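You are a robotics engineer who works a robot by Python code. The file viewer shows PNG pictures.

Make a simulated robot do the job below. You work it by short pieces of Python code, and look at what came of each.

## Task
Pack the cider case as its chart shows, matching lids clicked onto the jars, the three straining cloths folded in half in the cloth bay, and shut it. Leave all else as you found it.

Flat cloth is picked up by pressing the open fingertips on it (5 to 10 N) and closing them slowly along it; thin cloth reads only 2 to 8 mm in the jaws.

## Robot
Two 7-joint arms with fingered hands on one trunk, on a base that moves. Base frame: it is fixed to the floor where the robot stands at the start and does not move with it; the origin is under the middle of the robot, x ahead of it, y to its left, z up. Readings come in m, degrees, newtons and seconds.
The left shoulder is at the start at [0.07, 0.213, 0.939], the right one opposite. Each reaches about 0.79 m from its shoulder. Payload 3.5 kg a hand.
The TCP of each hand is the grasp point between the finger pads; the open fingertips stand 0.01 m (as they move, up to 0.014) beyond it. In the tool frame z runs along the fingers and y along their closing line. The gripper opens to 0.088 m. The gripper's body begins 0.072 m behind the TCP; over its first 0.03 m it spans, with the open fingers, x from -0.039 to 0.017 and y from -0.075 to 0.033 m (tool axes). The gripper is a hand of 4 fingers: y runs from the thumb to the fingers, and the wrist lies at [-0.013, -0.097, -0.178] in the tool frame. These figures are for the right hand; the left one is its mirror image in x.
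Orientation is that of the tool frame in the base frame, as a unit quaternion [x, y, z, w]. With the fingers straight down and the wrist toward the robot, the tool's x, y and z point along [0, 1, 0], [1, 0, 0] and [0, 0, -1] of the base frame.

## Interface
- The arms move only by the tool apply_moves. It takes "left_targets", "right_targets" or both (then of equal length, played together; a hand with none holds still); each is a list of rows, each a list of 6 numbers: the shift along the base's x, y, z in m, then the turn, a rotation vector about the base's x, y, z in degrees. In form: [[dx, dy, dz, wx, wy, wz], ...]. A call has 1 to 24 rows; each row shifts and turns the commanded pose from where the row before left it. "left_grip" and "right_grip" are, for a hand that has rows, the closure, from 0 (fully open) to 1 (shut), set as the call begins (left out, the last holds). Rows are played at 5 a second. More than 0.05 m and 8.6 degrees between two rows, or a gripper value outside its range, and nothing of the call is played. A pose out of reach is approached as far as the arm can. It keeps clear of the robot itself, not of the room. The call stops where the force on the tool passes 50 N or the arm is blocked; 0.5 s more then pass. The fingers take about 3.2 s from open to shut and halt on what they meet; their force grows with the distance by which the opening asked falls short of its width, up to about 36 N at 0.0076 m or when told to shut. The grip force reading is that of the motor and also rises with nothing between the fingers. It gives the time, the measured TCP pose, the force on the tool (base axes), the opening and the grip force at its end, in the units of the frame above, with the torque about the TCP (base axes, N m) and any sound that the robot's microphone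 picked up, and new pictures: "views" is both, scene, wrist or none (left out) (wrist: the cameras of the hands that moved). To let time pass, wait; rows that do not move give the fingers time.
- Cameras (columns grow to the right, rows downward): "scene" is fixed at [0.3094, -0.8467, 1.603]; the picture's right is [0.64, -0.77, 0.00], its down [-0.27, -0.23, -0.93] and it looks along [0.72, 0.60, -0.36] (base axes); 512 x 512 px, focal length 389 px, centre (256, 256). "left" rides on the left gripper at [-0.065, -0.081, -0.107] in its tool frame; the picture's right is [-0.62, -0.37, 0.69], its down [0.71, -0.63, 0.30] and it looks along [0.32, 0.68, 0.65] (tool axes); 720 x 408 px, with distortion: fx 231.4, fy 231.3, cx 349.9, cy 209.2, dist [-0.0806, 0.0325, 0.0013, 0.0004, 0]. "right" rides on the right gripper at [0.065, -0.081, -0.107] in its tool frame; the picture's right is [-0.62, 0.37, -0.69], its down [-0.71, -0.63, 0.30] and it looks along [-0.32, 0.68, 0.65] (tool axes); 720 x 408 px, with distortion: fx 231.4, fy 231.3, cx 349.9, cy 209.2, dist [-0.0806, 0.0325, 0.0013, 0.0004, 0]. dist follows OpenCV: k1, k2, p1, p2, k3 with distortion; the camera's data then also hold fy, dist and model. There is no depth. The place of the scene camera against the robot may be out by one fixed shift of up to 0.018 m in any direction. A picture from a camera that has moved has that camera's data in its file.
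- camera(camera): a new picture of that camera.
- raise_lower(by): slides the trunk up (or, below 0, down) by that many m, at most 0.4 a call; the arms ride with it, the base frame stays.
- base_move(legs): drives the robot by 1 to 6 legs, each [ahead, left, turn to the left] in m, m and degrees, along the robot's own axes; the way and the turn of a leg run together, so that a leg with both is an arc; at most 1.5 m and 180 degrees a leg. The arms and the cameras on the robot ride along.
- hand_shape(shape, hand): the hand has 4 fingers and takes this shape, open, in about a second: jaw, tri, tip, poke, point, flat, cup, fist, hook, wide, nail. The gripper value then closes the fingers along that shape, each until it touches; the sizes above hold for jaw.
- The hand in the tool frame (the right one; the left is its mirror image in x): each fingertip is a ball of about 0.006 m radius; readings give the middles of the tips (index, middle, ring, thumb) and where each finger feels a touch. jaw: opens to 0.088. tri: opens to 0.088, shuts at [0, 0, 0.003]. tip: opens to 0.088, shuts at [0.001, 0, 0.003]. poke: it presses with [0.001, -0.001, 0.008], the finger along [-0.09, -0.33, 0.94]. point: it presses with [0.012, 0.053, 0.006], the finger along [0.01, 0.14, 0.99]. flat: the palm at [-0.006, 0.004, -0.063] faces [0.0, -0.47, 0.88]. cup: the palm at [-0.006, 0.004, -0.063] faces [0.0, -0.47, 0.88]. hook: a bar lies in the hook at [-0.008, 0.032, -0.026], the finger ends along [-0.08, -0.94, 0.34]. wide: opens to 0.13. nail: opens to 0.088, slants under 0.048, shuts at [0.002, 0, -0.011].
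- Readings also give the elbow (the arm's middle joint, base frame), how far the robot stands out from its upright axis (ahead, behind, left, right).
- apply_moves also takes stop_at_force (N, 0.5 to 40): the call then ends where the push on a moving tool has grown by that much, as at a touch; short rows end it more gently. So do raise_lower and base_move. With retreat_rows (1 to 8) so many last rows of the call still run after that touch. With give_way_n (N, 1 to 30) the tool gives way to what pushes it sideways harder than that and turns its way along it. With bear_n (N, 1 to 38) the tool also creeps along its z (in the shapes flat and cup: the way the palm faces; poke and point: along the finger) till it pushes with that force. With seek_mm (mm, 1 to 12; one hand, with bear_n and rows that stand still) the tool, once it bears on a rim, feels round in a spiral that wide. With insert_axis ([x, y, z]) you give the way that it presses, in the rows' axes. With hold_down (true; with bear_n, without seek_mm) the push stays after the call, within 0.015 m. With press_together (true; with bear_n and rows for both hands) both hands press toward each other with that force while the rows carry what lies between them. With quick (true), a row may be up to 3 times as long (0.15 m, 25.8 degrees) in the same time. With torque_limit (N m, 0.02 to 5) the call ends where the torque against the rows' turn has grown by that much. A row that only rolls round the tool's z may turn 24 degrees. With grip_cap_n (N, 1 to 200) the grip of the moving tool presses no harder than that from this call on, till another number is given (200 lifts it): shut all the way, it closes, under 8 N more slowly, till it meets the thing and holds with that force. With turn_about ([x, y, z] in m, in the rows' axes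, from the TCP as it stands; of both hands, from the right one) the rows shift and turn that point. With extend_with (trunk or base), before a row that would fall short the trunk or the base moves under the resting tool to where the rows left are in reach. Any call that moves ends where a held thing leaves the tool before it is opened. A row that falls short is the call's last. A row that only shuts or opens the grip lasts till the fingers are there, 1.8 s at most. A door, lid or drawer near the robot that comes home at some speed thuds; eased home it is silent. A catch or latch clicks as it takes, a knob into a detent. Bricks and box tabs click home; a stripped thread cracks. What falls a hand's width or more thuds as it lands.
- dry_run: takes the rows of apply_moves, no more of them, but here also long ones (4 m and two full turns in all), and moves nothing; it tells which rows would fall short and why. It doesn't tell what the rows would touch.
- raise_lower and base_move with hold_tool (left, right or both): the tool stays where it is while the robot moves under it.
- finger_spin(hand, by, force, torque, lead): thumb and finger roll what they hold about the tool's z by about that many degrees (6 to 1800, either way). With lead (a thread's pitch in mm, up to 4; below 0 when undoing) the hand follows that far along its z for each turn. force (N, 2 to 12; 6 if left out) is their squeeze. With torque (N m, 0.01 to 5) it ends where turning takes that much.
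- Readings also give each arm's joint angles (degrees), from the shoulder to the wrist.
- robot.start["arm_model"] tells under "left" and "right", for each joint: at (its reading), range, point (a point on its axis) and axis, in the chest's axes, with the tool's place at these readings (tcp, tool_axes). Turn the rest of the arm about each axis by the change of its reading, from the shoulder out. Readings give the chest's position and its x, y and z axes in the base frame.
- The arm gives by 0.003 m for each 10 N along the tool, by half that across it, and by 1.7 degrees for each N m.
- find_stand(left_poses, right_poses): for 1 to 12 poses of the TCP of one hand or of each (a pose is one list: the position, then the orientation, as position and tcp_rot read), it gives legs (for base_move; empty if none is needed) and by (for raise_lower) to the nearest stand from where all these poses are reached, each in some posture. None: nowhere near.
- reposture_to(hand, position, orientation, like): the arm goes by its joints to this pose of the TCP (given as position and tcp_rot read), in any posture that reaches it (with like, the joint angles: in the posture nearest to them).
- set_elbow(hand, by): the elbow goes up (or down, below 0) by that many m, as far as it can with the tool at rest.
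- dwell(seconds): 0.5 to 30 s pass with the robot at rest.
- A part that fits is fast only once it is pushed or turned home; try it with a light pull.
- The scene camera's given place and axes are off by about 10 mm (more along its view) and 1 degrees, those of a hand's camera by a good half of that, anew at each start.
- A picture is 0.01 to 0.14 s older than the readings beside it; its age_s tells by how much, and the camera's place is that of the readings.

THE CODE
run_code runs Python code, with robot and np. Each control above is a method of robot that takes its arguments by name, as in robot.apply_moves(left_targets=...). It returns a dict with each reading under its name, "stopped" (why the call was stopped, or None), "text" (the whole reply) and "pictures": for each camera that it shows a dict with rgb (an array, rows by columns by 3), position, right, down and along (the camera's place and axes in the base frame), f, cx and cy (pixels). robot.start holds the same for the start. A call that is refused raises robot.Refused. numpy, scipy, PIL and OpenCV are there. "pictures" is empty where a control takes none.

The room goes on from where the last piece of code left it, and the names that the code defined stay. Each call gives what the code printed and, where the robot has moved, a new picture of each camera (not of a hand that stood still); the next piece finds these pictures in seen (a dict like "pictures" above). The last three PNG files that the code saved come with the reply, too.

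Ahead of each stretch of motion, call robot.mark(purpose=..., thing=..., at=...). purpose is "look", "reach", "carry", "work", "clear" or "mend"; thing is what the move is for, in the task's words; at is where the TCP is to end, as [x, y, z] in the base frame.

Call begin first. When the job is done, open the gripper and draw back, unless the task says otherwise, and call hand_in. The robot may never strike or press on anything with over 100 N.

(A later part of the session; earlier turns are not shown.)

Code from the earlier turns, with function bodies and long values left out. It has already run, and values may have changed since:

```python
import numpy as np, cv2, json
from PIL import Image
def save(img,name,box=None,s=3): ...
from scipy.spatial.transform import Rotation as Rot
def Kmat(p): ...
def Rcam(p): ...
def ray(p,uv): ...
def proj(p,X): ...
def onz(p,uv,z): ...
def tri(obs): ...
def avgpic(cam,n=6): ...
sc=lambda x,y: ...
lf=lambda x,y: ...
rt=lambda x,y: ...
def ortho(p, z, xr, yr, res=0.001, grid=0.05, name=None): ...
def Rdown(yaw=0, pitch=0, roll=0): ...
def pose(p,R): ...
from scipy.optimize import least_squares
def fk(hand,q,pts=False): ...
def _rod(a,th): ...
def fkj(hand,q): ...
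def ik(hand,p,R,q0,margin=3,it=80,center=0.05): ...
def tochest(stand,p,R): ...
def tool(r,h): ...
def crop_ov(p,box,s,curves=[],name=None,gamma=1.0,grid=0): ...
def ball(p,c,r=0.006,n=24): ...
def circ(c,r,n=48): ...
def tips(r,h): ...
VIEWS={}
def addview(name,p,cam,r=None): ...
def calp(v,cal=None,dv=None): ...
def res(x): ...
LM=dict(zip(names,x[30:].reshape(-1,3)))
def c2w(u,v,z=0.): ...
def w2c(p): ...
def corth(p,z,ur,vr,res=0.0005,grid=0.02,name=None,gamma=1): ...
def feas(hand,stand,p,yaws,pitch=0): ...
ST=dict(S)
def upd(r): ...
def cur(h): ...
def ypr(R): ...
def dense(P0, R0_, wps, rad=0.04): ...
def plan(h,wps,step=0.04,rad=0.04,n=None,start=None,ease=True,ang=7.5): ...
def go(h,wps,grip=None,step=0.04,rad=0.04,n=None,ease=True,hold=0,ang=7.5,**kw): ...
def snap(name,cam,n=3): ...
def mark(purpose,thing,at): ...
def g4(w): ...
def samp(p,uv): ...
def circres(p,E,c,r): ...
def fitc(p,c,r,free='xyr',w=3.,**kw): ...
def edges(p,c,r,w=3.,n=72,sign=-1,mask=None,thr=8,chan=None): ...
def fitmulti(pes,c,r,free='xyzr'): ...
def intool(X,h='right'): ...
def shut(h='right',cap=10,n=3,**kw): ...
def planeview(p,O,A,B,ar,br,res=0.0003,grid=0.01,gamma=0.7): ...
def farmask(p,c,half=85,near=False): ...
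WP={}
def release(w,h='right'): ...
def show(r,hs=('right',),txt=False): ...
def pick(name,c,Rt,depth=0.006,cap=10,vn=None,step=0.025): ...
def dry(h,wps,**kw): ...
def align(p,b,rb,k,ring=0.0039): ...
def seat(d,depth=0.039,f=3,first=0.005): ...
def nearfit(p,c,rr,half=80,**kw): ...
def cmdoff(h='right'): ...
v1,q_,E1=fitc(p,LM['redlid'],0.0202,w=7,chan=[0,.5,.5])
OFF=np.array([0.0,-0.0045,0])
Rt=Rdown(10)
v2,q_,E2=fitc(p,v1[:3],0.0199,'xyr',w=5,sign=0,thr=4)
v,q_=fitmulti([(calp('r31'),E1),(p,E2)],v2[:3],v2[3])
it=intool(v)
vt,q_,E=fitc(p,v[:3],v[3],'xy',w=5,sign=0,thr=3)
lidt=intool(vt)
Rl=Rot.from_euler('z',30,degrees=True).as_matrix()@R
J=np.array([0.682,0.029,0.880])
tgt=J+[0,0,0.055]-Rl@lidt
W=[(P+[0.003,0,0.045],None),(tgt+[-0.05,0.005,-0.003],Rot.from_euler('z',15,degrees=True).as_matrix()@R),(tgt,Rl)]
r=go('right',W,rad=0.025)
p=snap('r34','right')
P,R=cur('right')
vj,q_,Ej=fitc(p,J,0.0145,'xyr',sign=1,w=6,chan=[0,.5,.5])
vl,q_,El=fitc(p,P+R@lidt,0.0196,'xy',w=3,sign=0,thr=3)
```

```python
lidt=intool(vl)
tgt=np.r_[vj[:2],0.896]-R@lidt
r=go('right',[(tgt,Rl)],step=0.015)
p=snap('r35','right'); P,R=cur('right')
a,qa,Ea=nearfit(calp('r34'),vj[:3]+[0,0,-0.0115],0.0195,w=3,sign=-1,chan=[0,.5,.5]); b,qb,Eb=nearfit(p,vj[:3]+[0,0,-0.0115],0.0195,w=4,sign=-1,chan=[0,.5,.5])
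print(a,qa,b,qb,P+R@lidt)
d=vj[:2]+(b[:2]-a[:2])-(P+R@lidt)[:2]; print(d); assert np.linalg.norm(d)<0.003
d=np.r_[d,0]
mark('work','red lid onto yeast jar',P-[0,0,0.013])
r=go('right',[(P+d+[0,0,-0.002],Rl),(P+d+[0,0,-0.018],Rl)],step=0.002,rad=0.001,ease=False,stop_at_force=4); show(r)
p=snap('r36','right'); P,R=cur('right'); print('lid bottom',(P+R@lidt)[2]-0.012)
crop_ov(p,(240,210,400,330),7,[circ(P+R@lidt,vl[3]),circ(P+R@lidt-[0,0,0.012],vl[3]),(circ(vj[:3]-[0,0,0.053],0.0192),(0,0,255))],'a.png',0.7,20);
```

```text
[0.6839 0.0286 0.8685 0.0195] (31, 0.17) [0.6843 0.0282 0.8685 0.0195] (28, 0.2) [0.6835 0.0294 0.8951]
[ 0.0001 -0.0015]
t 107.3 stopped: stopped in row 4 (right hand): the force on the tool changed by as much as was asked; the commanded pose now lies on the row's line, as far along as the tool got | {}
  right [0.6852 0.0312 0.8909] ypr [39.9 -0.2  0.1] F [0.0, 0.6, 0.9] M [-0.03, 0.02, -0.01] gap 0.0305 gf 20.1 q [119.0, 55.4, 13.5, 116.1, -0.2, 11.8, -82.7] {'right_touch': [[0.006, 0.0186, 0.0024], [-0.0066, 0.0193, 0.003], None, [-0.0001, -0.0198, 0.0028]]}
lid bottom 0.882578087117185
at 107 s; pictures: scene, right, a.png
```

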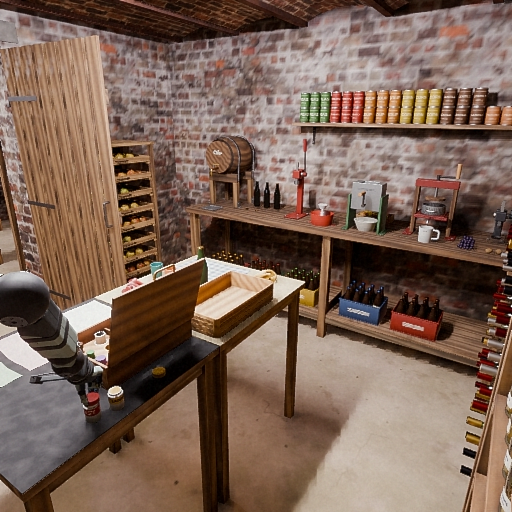

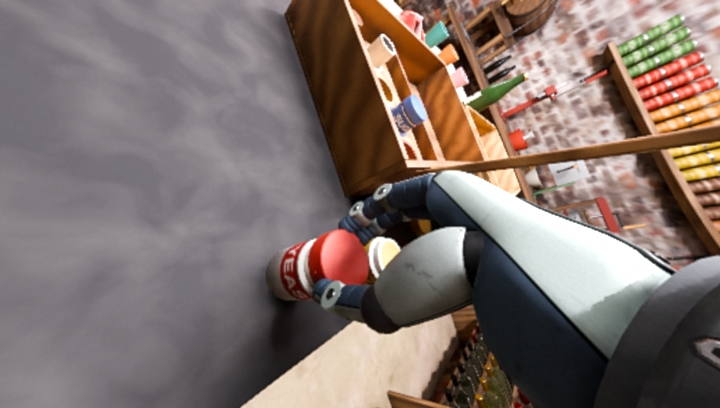

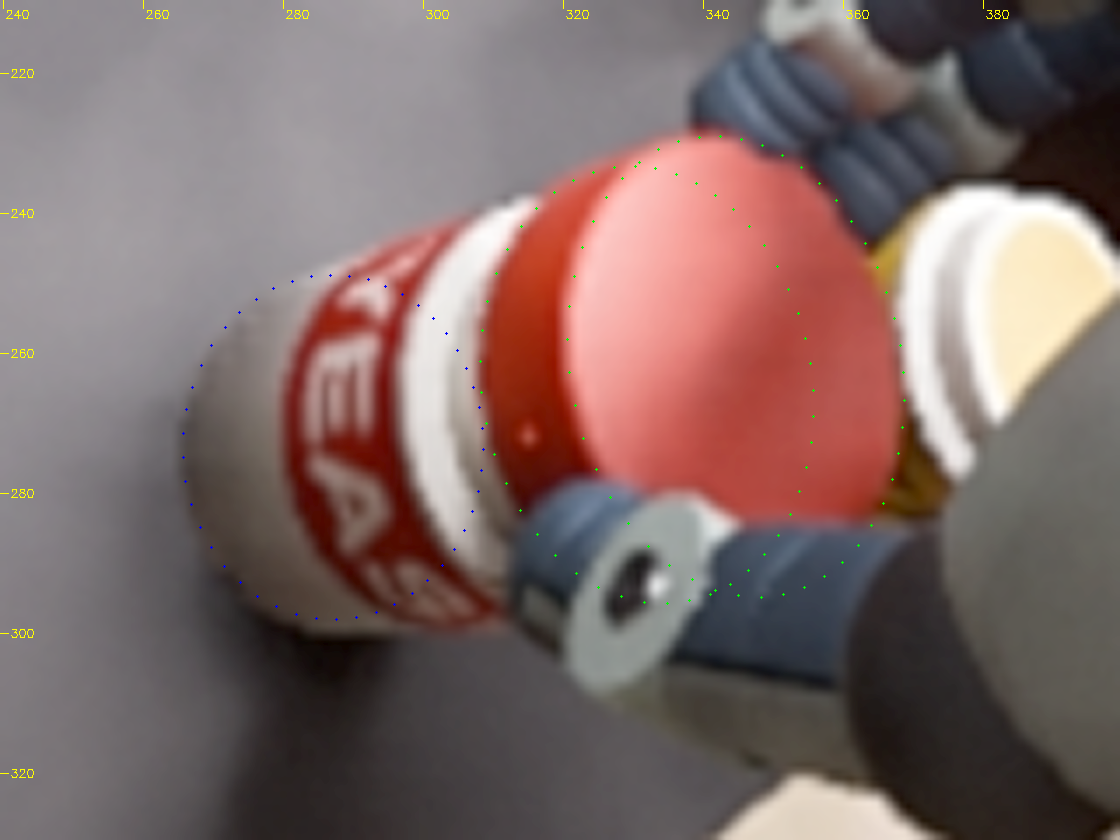

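```python
p=calp('r36'); zt=0.8826
def rel(vn,lt,ztop,chan,rl):
    p=calp(vn); V=VIEWS[vn]; c=V['P']+V['R']@lt
    a,qa,_=nearfit(p,np.r_[c[:2],ztop-0.0115],0.0195,w=4,sign=-1,chan=chan)
    b,qb,_=nearfit(p,c-[0,0,0.012],rl,half=60,w=3,sign=1,chan=chan)
    t,qt,_=fitc(p,c,rl,'xy',w=3,sign=0,thr=3)
    print(vn,'label',a[:2],qa,'lidbottom',b[:2],qb,'lidtop',t[:2],'label-lidbottom (tool)',V['R'].T@np.r_[a[:2]-b[:2],0])
    return a,b
rel('r27',np.array([-0.0003,-0.0042,-0.0036]),0.8808,[1,0,0],0.0199)
rel('r36',lidt,zt,[0,.5,.5],0.0197)
print(fitc(calp('r34'),np.r_[vj[:2]-[0.0015,0],zt],0.0145,'xyr',sign=1,w=3,chan=[0,.5,.5])[:2], P+R@lidt)
print(cmdoff())
```

```text
r27 label [0.5728 0.2424] (25, 0.14) lidbottom [0.5721 0.2421] (18, 0.1) lidtop [0.5725 0.2422] label-lidbottom (tool) [0.0003 0.0007 0.    ]
r36 label [0.6832 0.0278] (25, 0.14) lidbottom [0.6836 0.0279] (18, 0.14) lidtop [0.6837 0.0281] label-lidbottom (tool) [ 0.0001 -0.0004  0.    ]
(array([0.6815, 0.0284, 0.8826, 0.0144]), (54, 0.08)) [0.6839 0.0281 0.8946]
[-0.0006 -0.0005 -0.0012]
at 107 s; pictures: scene
```

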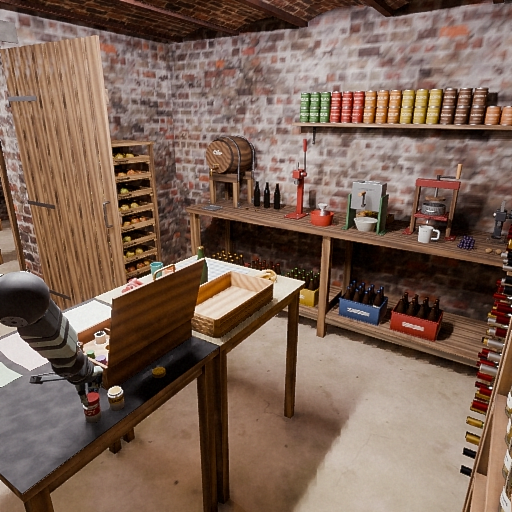

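```python
mark('work','red lid onto yeast jar',P-[0.0017,0,0.01])
rows=[[-0.0005,0,0.002,0,0,0],[-0.0012,0,0,0,0,0]]+[[0,0,-0.002,0,0,0]]*7
r=upd(robot.apply_moves(right_targets=rows,stop_at_force=4)); show(r)
p=snap('r37','right'); P,R=cur('right'); print('lid bottom',P+R@lidt-[0,0,0.012])
crop_ov(p,(240,210,400,330),7,[circ(P+R@lidt,vl[3]),circ(P+R@lidt-[0,0,0.012],vl[3]),(circ(vj[:3]-[0,0,0.053],0.0192),(0,0,255))],'a.png',0.7,20);
```

```text
t 109.3 stopped: stopped in row 8 (right hand): the force on the tool changed by as much as was asked; the commanded pose now lies on the row's line, as far along as the tool got | {}
  right [0.6834 0.0302 0.8865] ypr [39.9 -0.1 -0. ] F [0.2, 0.1, 1.2] M [-0.01, 0.01, -0.01] gap 0.0305 gf 19.8 q [118.1, 55.5, 13.4, 115.9, -1.1, 12.1, -83.2] {'right_touch': [[0.0054, 0.0192, 0.0029], [-0.0074, 0.0203, 0.0027], None, [0.0, -0.0198, 0.0015]]}
lid bottom [0.6821 0.0271 0.8782]
at 109 s; pictures: scene, right, a.png
```

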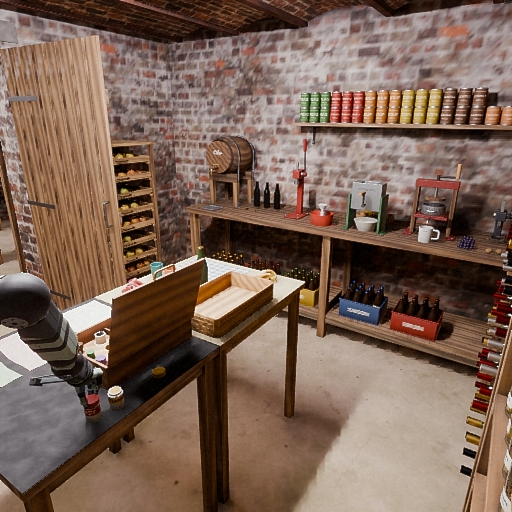

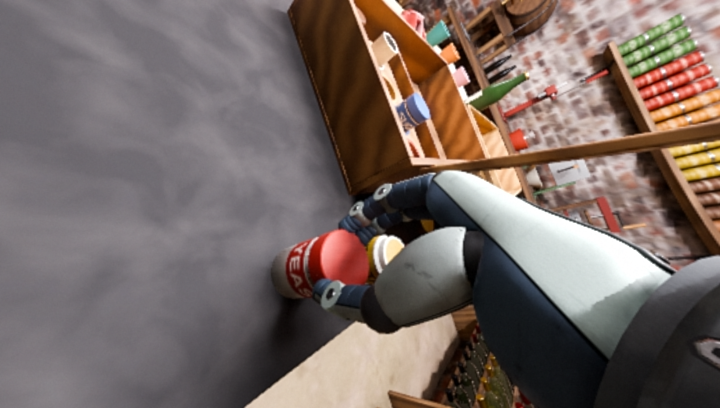

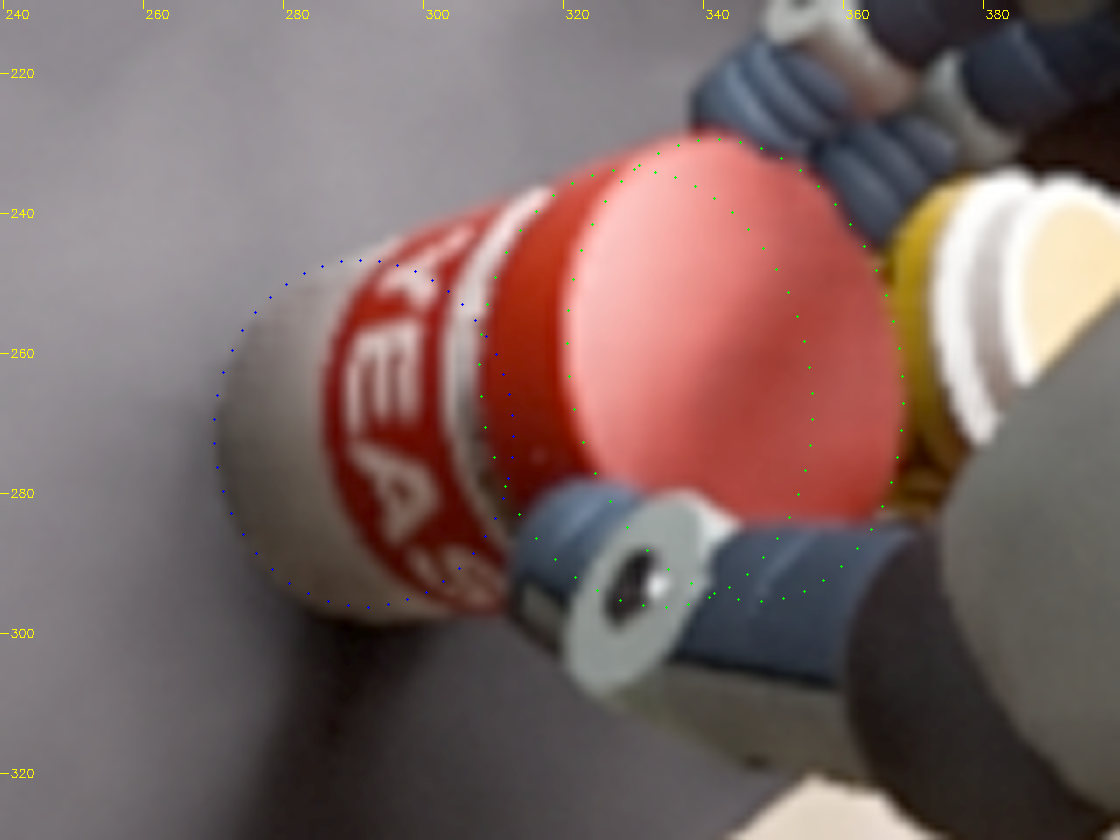

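```python
r=upd(robot.apply_moves(right_targets=[[0.]*6]*8,right_grip=1.0,grip_cap_n=30,bear_n=20)); show(r)
p=snap('r38','right'); P,R=cur('right')
crop_ov(p,(240,210,400,330),7,[circ(P+R@lidt,vl[3]),circ(P+R@lidt-[0,0,0.012],vl[3])],'a.png',0.7,20)
def chest(): return np.array(ST['chest position']),np.array(ST['chest axes']).T
def armpts(h,q=None):
    c,A=chest(); P_,R_,J_,js=fkj(h,ST[h+'_joint angles'] if q is None else q); return js@A.T+c,A@P_+c
LIDA=np.radians(106.3)
def liddist(X):
    X=np.atleast_2d(X); out=[]
    for x_ in X:
        u,v,z=w2c(x_); d=np.array([np.cos(LIDA),np.sin(LIDA)]); n=np.array([d[1],-d[0]]); e=np.array([v+0.001,z-0.908])
        s_=e@d; t_=e@n
        out.append(np.linalg.norm([max(0,-u,u-0.37),max(0,-s_,s_-0.255),max(0,t_,-t_-0.009)]))
    return np.array(out)
def armclear(h,q):
    js,Pt=armpts(h,q); seg=np.vstack([np.linspace(js[3],js[4],6),np.linspace(js[4],js[5],4),np.linspace(js[5],js[6],3)]); return np.round(liddist(seg),3)
def ikw(h,p,R,q0,**kw):
    c,A=chest(); return ik(h,A.T@(np.array(p)-c),A.T@R,q0,margin=0.5,center=0,**kw)
WP['red']=np.r_[c2w(0.1305,0.0415,0.86)+[0.0024,-0.0003,0],0.0205]
print('blue well',armclear('right',[97.7,4.9,34.1,62.3,27,4.8,-18.9]))
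for yaw in [-5,2,10]:
  for q0 in ([97.7,4.9,34.1,62.3,27,4.8,-18.9],ST['right_joint angles']):
    q,ep,er,js=ikw('right',WP['red'][:3]+[0.004,0,0.033],Rdown(yaw),q0); print(yaw,np.round(q),round(ep,4),armclear('right',q))
```

```text
t 111.1 stopped: None | {}
  right [0.6842 0.0323 0.8835] ypr [39.8  0.  -0.1] F [-2.9, -3.3, 19.9] M [-0.05, 0.01, -0.04] gap 0.0286 gf 29.7 q [116.5, 54.6, 14.1, 114.9, -1.9, 12.2, -82.8] {'right_mean force': [-2.21, -2.73, 16.68], 'right_touch': [[0.0056, 0.0162, 0.0037], [-0.0077, 0.0191, 0.0037], None, [-0.0004, -0.0218, 0.0017]]}
blue well [0.208 0.177 0.154 0.141 0.138 0.144 0.144 0.138 0.133 0.128 0.128 0.122 0.115]
-5 [ 97.   8.  34.  61.  31.   6. -14.] 0.0 [0.202 0.167 0.138 0.119 0.113 0.116 0.116 0.108 0.101 0.093 0.093 0.083 0.074]
-5 [ 95.  12.  43.  60.  36.   9. -21.] 0.0 [0.195 0.16  0.13  0.112 0.107 0.114 0.114 0.107 0.1   0.093 0.093 0.083 0.074]
2 [ 98.  10.  32.  63.  25.   5. -20.] 0.0 [0.203 0.166 0.133 0.11  0.099 0.1   0.1   0.094 0.088 0.081 0.081 0.074 0.066]
2 [ 95.  13.  41.  62.  30.   7. -27.] 0.0 [0.196 0.159 0.126 0.103 0.094 0.098 0.098 0.092 0.087 0.081 0.081 0.074 0.066]
10 [ 98.  12.  30.  63.  19.   2. -27.] 0.0 [0.203 0.164 0.128 0.1   0.084 0.082 0.082 0.077 0.073 0.068 0.068 0.063 0.058]
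10 [ 96.  15.  39.  63.  24.   4. -34.] 0.0 [0.198 0.158 0.122 0.094 0.08  0.08  0.08  0.076 0.072 0.068 0.068 0.063 0.058]
at 111 s; pictures: scene, right, a.png
```

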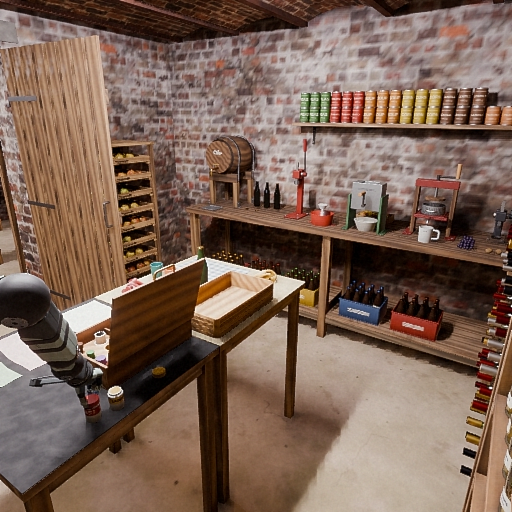

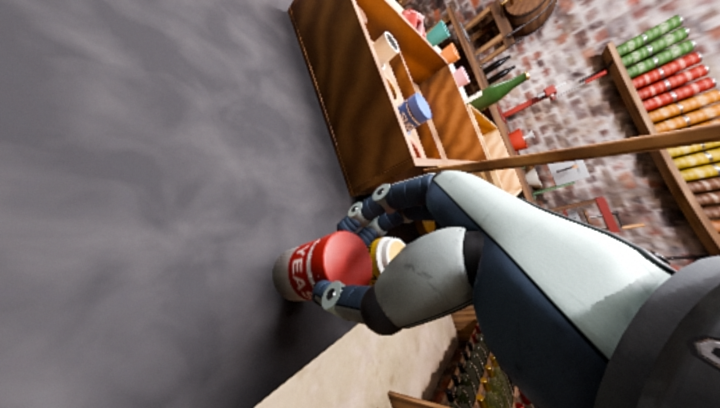

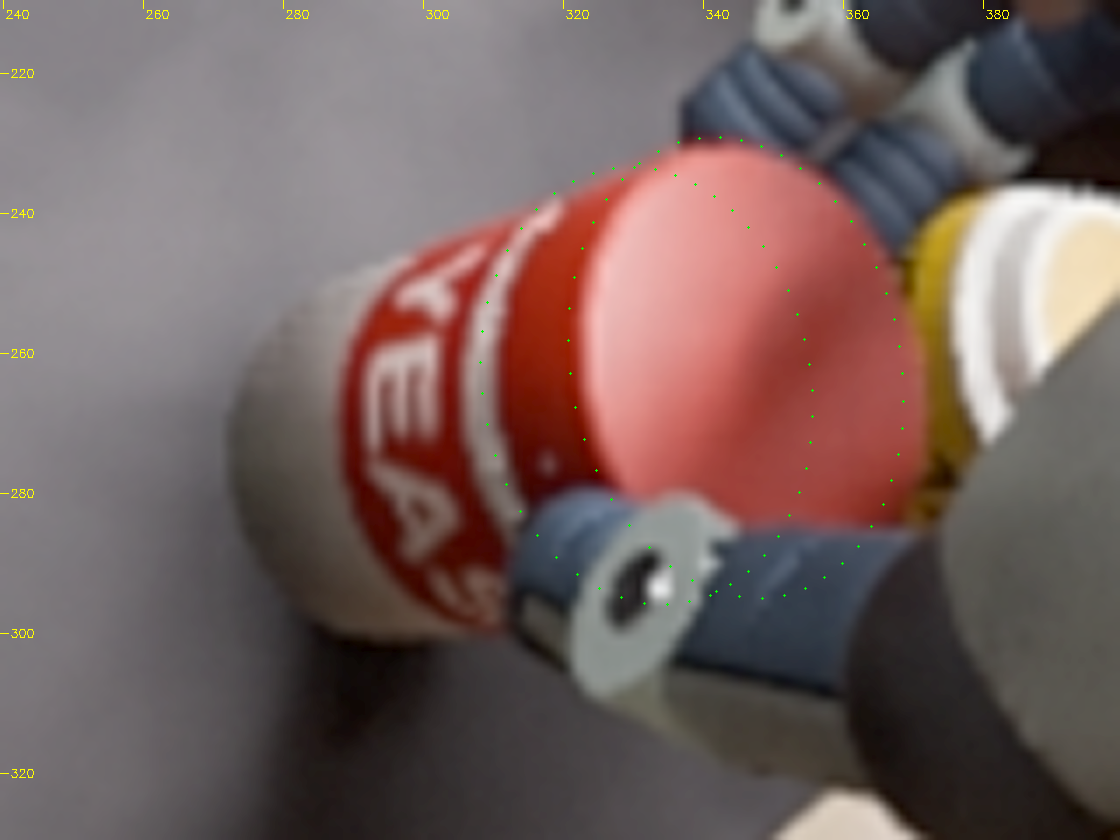

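```python
rows=[[-0.0005,-0.0007,0,0,0,0]]+[[0.]*6]*6
r=upd(robot.apply_moves(right_targets=rows,right_grip=1.0,grip_cap_n=36,bear_n=29)); show(r); print([l for l in r['text'].split('\n') if 'heard' in l])
p=snap('r39','right'); P,R=cur('right')
crop_ov(p,(240,210,400,330),7,[circ(P+R@lidt,vl[3]),circ(P+R@lidt-[0,0,0.012],vl[3])],'a.png',0.7,20);
```

```text
t 112.9 stopped: None | {'heard': 'snap'}
  right [0.6831 0.0333 0.8758] ypr [39.8  0.4 -0.2] F [-2.8, -0.5, 20.1] M [0.03, -0.01, -0.02] gap 0.0265 gf 35.9 q [114.3, 54.3, 14.5, 114.0, -3.6, 12.6, -83.5] {'right_mean force': [-2.76, -1.95, 23.27], 'right_touch': [[0.0063, 0.015, 0.0008], [-0.0078, 0.0189, 0.002], None, [0.0, -0.0198, 0.0008]]}
['heard: snap']
at 113 s; pictures: scene, right, a.png
```

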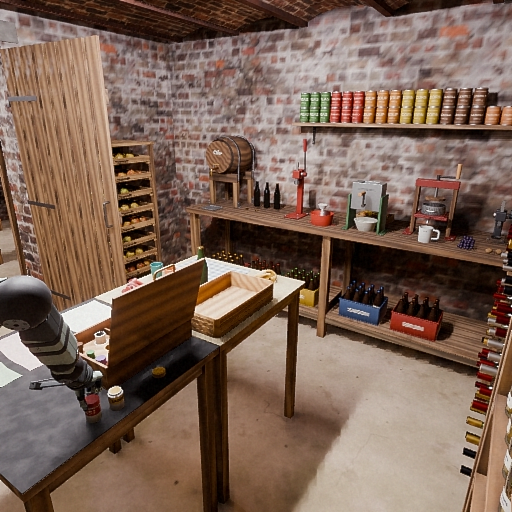

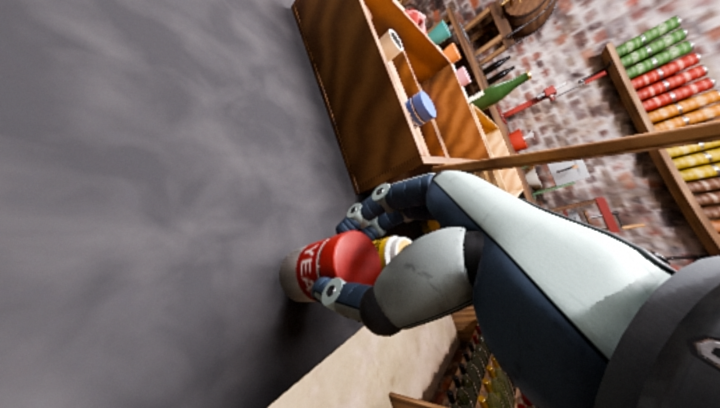

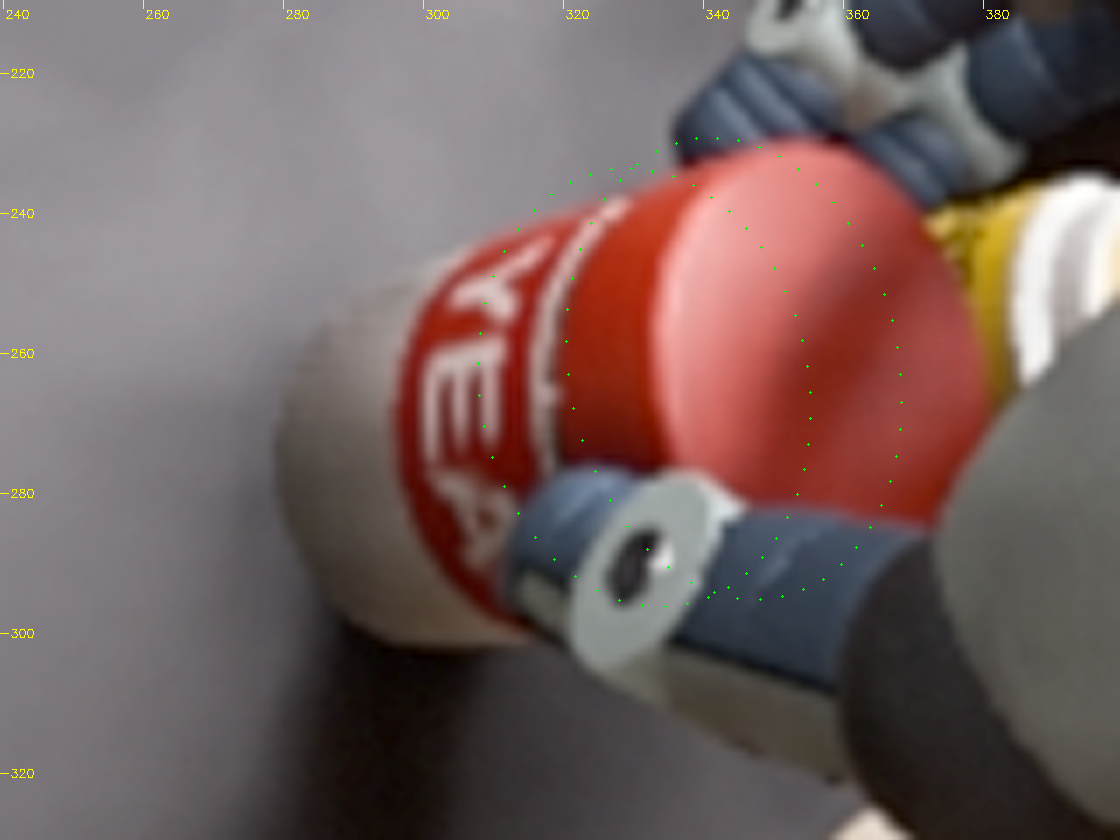

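```python
def simq(h,rows,q=None,start=None):
    q=np.array(ST[h+'_joint angles'] if q is None else q,float); P,R=cur(h) if start is None else start; out=[]
    for rw in rows:
        P=P+np.array(rw[:3]); R=Rot.from_rotvec(np.radians(rw[3:])).as_matrix()@R
        q,ep,er,js=ikw(h,P,R,q,it=14); out.append((q,ep,P,R))
    return out
co=cmdoff(); print(co)
P,R=cur('right')
vb,q_,_=nearfit(p,[0.6825,0.028,0.8296],0.0194,w=5,sign=0,thr=2); print(vb,q_,intool(vb))
inh=intool(vb)
Rt=Rot.from_euler('z',-39,degrees=True).as_matrix()@R
tgt=WP['red'][:3]+[0,0,0.011]-Rt@inh
W=[(P+[-0.002,0.003,0.05],None),(np.array([0.705,0.15,0.98])-co,Rdown(12)),(np.r_[tgt[:2]+[-0.01,0.012],0.975]-co,Rt),(tgt-co,None)]
for q,ep,P_,R_ in simq('right',plan('right',W,rad=0.03)): print(P_,np.round(q),round(ep,3),armclear('right',q).min())
assert dry('right',W,rad=0.03)
```

```text
[-0.0008 -0.0035 -0.0096]
[0.6826 0.0274 0.8296 0.0194] (31, 0.22) [-0.004  -0.0045  0.0462]
[0.6823 0.0346 0.897 ] [119.  55.  13. 116.  -0.  12. -82.] 0.0 0.146
[0.6835 0.0473 0.9304] [127.  54.  14. 121.   6.  14. -75.] 0.0 0.14
[0.6897 0.0768 0.9479] [127.  48.  19. 124.  11.  22. -60.] 0.0 0.133
[0.6961 0.1074 0.9645] [127.  39.  25. 126.  19.  27. -41.] 0.0 0.136
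[0.7032 0.1374 0.9808] [127.  29.  31. 126.  30.  28. -20.] 0.0 0.148
[0.7295 0.1553 0.9888] [126.  23.  34. 119.  34.  24. -11.] 0.0 0.143
[0.768  0.1589 0.9879] [123.  21.  34. 110.  34.  20. -12.] 0.0 0.123
[0.8065 0.1622 0.9869] [120.  18.  35. 100.  34.  15. -13.] 0.0 0.113
[0.8451 0.1655 0.9858] [116.  15.  35.  88.  34.   9. -14.] 0.0 0.112
[0.8821 0.1672 0.9781] [111.  11.  35.  75.  34.   4. -15.] 0.0 0.111
[0.896  0.1608 0.9436] [105.  10.  34.  68.  30.   4. -17.] 0.0 0.093
[0.8989 0.1573 0.9268] [103.  10.  33.  66.  29.   4. -18.] 0.0 0.085
at 113 s; pictures: scene
```

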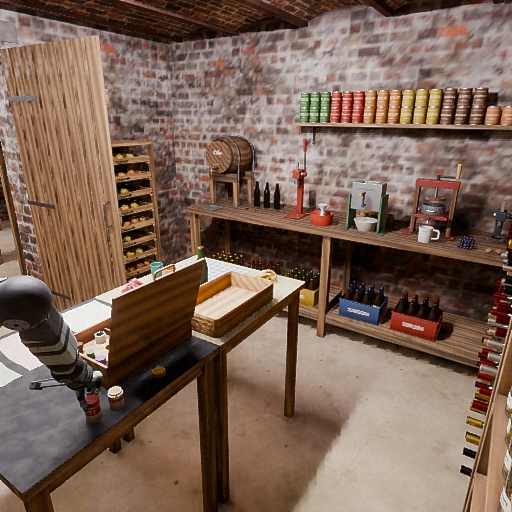

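```python
mark('carry','yeast jar',tgt-[0,0,0.035])
r=go('right',W,rad=0.03,grip_cap_n=20); show(r); print(armclear('right',None))
p=snap('r40','right'); P,R=cur('right')
vb,vw,im2=align(p,P+R@inh,0.0194,'red')
v,q_,E=fitc(p,WP['yel'][:3]+[0.002,0,0],WP['yel'][3],'xy',sign=1,thr=3,w=4); print(v-WP['yel'],q_)
t0=onz(p,(352,258),(P+R@inh)[2]+0.057)
vt,q_,E=fitc(p,t0,0.0197,'xy',w=5,sign=0,thr=3); print('lid top',vt,q_,intool(vt))
crop_ov(p,(250,210,400,330),7,[circ(vb[:3],vb[3]),circ(vt[:3],vt[3]),(circ(vw[:3],vw[3]),(0,0,255))],'a.png',0.8,20);
```

```text
t 115.8 stopped: None | {}
  right [0.8982 0.1541 0.9167] ypr [ 1.1 -0.2 -0.3] F [0.1, -0.1, -0.5] M [0.04, 0.02, 0.01] gap 0.029 gf 19.8 q [103.2, 10.1, 31.5, 68.0, 27.6, 4.6, -16.9] {'right_touch': [[0.0056, 0.0162, 0.003], [-0.0074, 0.0203, 0.0021], None, [-0.0004, -0.0195, 0.0017]]}
[0.216 0.179 0.147 0.122 0.111 0.114 0.114 0.107 0.101 0.094 0.094 0.087 0.079]
foot [0.8918 0.1524 0.8705 0.0194] (31, 0.15) [-0.0013 -0.0063  0.0462] well [0.8944 0.1495 0.86   0.0205] (29, 0.21) d [ 0.0026 -0.0029] pred d [ 0.0007 -0.0002]
[ 0.0022 -0.0013  0.      0.    ] (72, 0.61)
lid top [0.8939 0.1509 0.9275 0.0197] (35, 0.42) [-0.0032 -0.0044 -0.0108]
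at 116 s; pictures: scene, right, a.png
```

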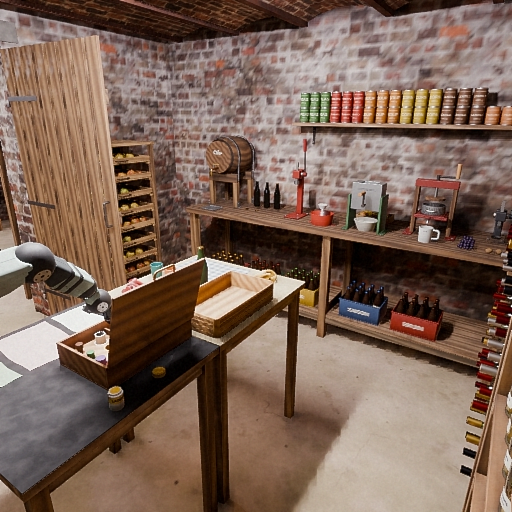

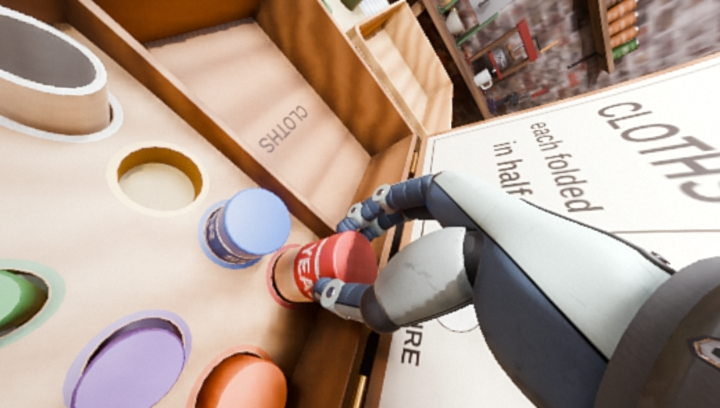

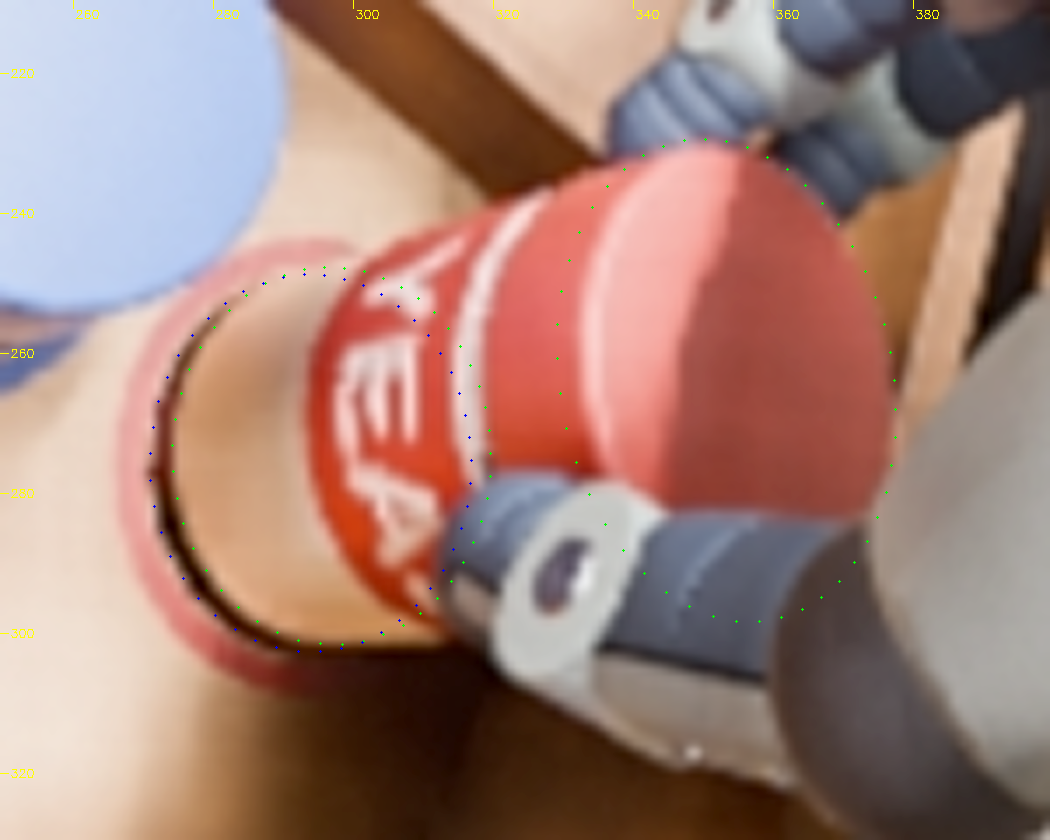

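```python
def tiltp(p,c,rv):
    # camera as seen from a frame tilted by rotation vector rv about c
    q=dict(p); Rm=Rot.from_rotvec(rv).as_matrix(); q['position']=c+Rm.T@(p['position']-c); q['right'],q['down'],q['along']=(Rm.T@Rcam(p)).T; return q
def fitjar(p,foot,chan,tilt=(0,0),rl=0.0197):
    x=np.r_[foot[:3],tilt]
    specs=[(0,0.0194,dict(sign=0,thr=2),85),(0.0225,0.0195,dict(sign=1,chan=chan,thr=3),70),(0.0415,0.0195,dict(sign=-1,chan=chan),60),(0.0575,rl,dict(sign=0,thr=3),180)]
    dzs=np.array([s_[0] for s_ in specs])
    for w in (4,3,2,1.6):
        q=tiltp(p,x[:3],np.r_[x[3:5],0]); Es=[edges(q,x[:3]+[0,0,dz],s_[1],w,mask=farmask(q,x[:3],s_[3],True),**s_[2]) for dz,s_ in zip(dzs,specs)]
        def f(y):
            q=tiltp(p,y[:3],np.r_[y[3:5],0]); d=np.r_[0,y[5:8]]
            return np.concatenate([circres(q,E,y[:3]+[0,0,s_[0]+d[i]],s_[1]) for i,(E,s_) in enumerate(zip(Es,specs))]+[(y[2:3]-foot[2])/0.001,y[5:8]/0.0005])
        s2=least_squares(f,np.r_[x,0,0,0],loss='cauchy',f_scale=0.4,x_scale=[.001]*3+[.02]*2+[.001]*3,jac='3-point'); x=s2.x[:5]; dzs=np.array([s_[0] for s_ in specs])+np.r_[0,s2.x[5:8]]
    q=tiltp(p,x[:3],np.r_[x[3:5],0])
    return x,np.median(abs(s2.fun)),dzs,crop_ov(q,(250,210,400,330),5,[(circ(x[:3]+[0,0,dz],s_[1]),(0,255,0)) for dz,s_ in zip(dzs,specs)],None,0.8,20)
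x1,e1,dz1,im1=fitjar(calp('r40'),vb[:3],[0,.5,.5],tilt=(0.04,0.04)); print(x1[:3],np.degrees(x1[3:]),e1,dz1)
x2,e2,dz2,im2=fitjar(calp('r39'),np.array([0.6826,0.0274,0.8296]),[0,.5,.5]); print(x2[:3],np.degrees(x2[3:]),e2,dz2)
Image.fromarray(np.hstack([im1,im2])).save('a.png')
```

```text
[0.8914 0.1533 0.8709] [3.1153 2.409 ] 0.18857372297032154 [0.     0.0224 0.0423 0.0576]
[0.6837 0.0271 0.8274] [-0.5758  0.0935] 0.17271124225258333 [0.     0.0225 0.0433 0.0598]
at 116 s; pictures: a.png
```

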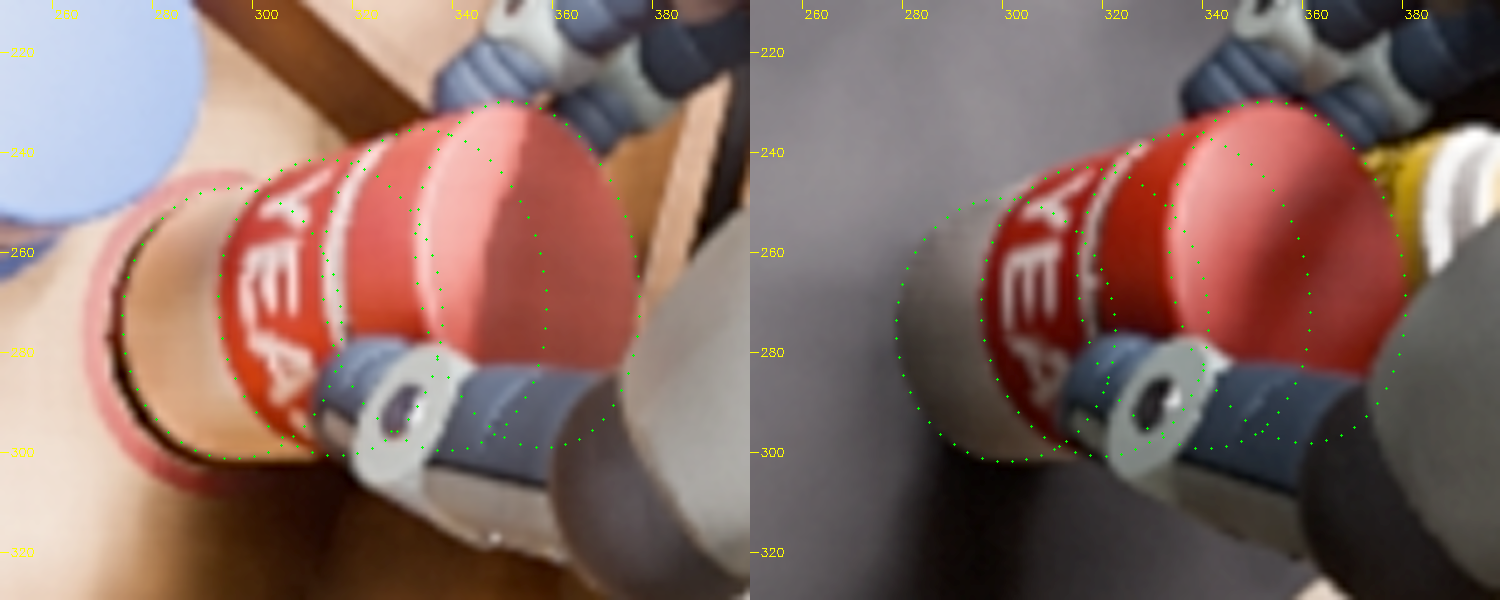

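```python
P,R=cur('right'); foot=np.array([0.8916,0.1529,0.8707]); inh=intool(foot)
Rt=Rot.from_rotvec(np.radians([-3.0,-2.2,0])).as_matrix()@R
t1=np.r_[vw[:2],0.866]-Rt@inh
r=go('right',[(t1,Rt),(t1-[0,0,0.034],Rt)],step=0.005,rad=0.002,ease=False,ang=2.5,stop_at_force=3); show(r)
P,R=cur('right'); print(P+R@inh)
p=snap('r41','right'); crop_ov(p,(200,160,420,340),5,[],'a.png',0.8,20);
```

```text
t 118.2 stopped: stopped in row 9 (right hand): the force on the tool changed by as much as was asked; the commanded pose now lies on the row's line, as far along as the tool got | {}
  right [0.8992 0.1536 0.8874] ypr [ 1.1  1.7 -2.9] F [0.1, 0.0, 0.0] M [0.01, 0.02, 0.0] gap 0.0293 gf 20.3 q [98.8, 7.5, 29.9, 65.0, 27.2, 8.4, -16.5] {'right_touch': [[0.0058, 0.0158, 0.0033], [-0.0071, 0.0196, 0.0033], None, [-0.0002, -0.0189, 0.0018]]}
[0.8941 0.1504 0.8413]
at 118 s; pictures: scene, right, a.png
```

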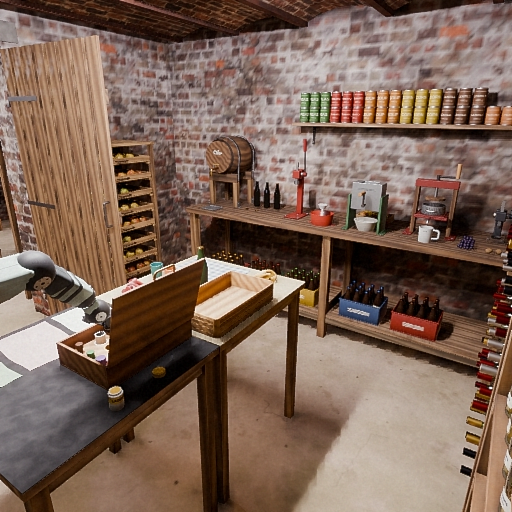

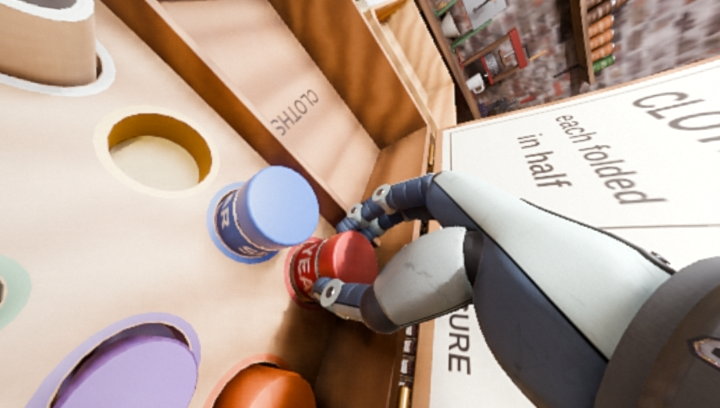

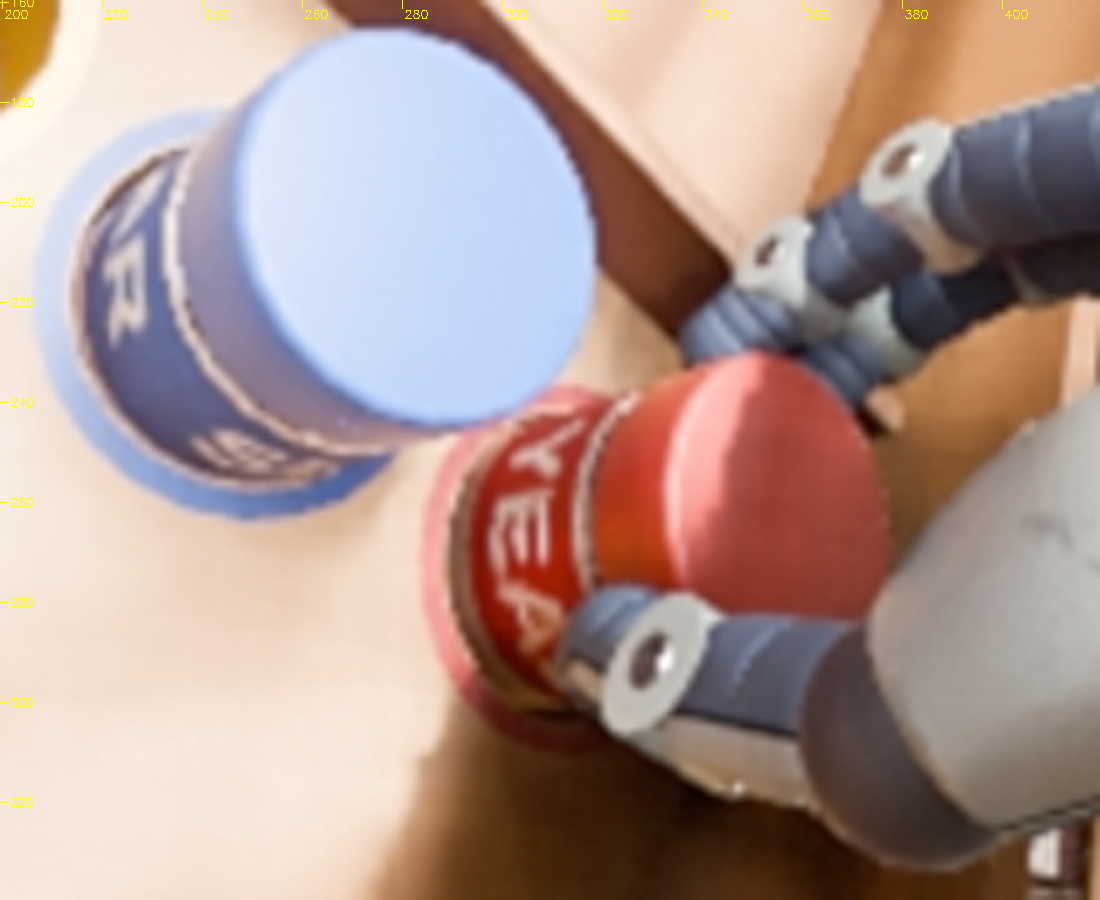

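```python
P,R=cur('right')
mark('clear','yeast jar',P+[0,0,0.06])
r=release(0.044); show(r)
p=snap('r42','right'); crop_ov(p,(200,160,420,340),5,[],'a.png',0.8,20)
def handpts(P,R,g,h='right',camr=0.022):
    L=[((0.007,g/2+0.006,0.003),.006),((-0.007,g/2+0.006,0.003),.006),((0,-g/2-0.006,0.003),.007),((0.008,g/2+0.016,-0.006),.008),((-0.008,g/2+0.016,-0.006),.008),((0.009,0.036+g*0.2,-0.025),.009),((-0.022,0.036+g*0.2,-0.025),.009),
       ((0.009,0.036,-0.056),.011),((-0.029,0.036,-0.056),.011),((0,-0.028-g*0.12,-0.055),.018),((0.0,0,-0.08),.018),((-0.022,0,-0.08),.018),((-0.013,-0.04,-0.11),.038),((-0.013,-0.07,-0.145),.045),((-0.013,-0.097,-0.178),.048),((0.067,-0.086,-0.112),camr)]
    A=np.array([l[0] for l in L]); 
    if h=='left': A=A*[-1,1,1]
    return P+A@R.T,np.array([l[1] for l in L])
def casedist(X):
    out=[]
    for x_ in np.atleast_2d(X):
        u,v,z=w2c(x_); out.append(np.linalg.norm([max(0,-u,u-0.37),max(0,-v,v-0.246),max(0,z-0.905)]))
    return np.array(out)
YL=np.array([0.914,0.0515,0.839])
for yaw in [35,42,47,52]:
    Rt=Rdown(yaw); tg=YL-[0,0,0.004]-Rt@OFF
    X,rr=handpts(tg,Rt,0.054); print(yaw,'case',np.round(casedist(X)-rr,3).min(),'lid',np.round(liddist(X)-rr,3))
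    print(robot.find_stand(right_poses=[pose(tg,Rt)])['text'].replace('\n',' '))
```

```text
t 120.3 stopped: None | {}
  right [0.8997 0.1523 0.8876] ypr [ 1.2  1.7 -2.9] F [0.0, 0.1, -0.2] M [0.01, -0.01, -0.01] gap 0.0442 gf 0.1 q [98.9, 7.6, 29.8, 65.1, 27.1, 8.4, -16.5] {'right_mean force': [0.18, 0.08, -0.03]}
35 case 0.018 lid [ 0.072  0.077  0.09   0.059  0.065  0.04   0.055  0.016  0.047  0.047  0.025  0.043  0.025  0.022  0.022 -0.006]
legs: [[0.15, 0.0, 0.0]] by: 0.0
42 case 0.013 lid [0.071 0.075 0.092 0.058 0.062 0.038 0.05  0.013 0.041 0.05  0.024 0.041 0.028 0.028 0.03  0.006]
legs: [[0.15, 0.0, 0.0]] by: 0.0
47 case 0.01 lid [0.07  0.074 0.093 0.058 0.061 0.037 0.047 0.011 0.037 0.052 0.024 0.04  0.03  0.031 0.036 0.015]
legs: [[0.15, 0.0, 0.0]] by: 0.0
52 case 0.007 lid [0.07  0.072 0.094 0.057 0.06  0.037 0.045 0.009 0.032 0.054 0.024 0.038 0.031 0.035 0.041 0.024]
legs: [[0.15, 0.0, 0.0]] by: 0.0
at 120 s; pictures: scene, right, a.png
```

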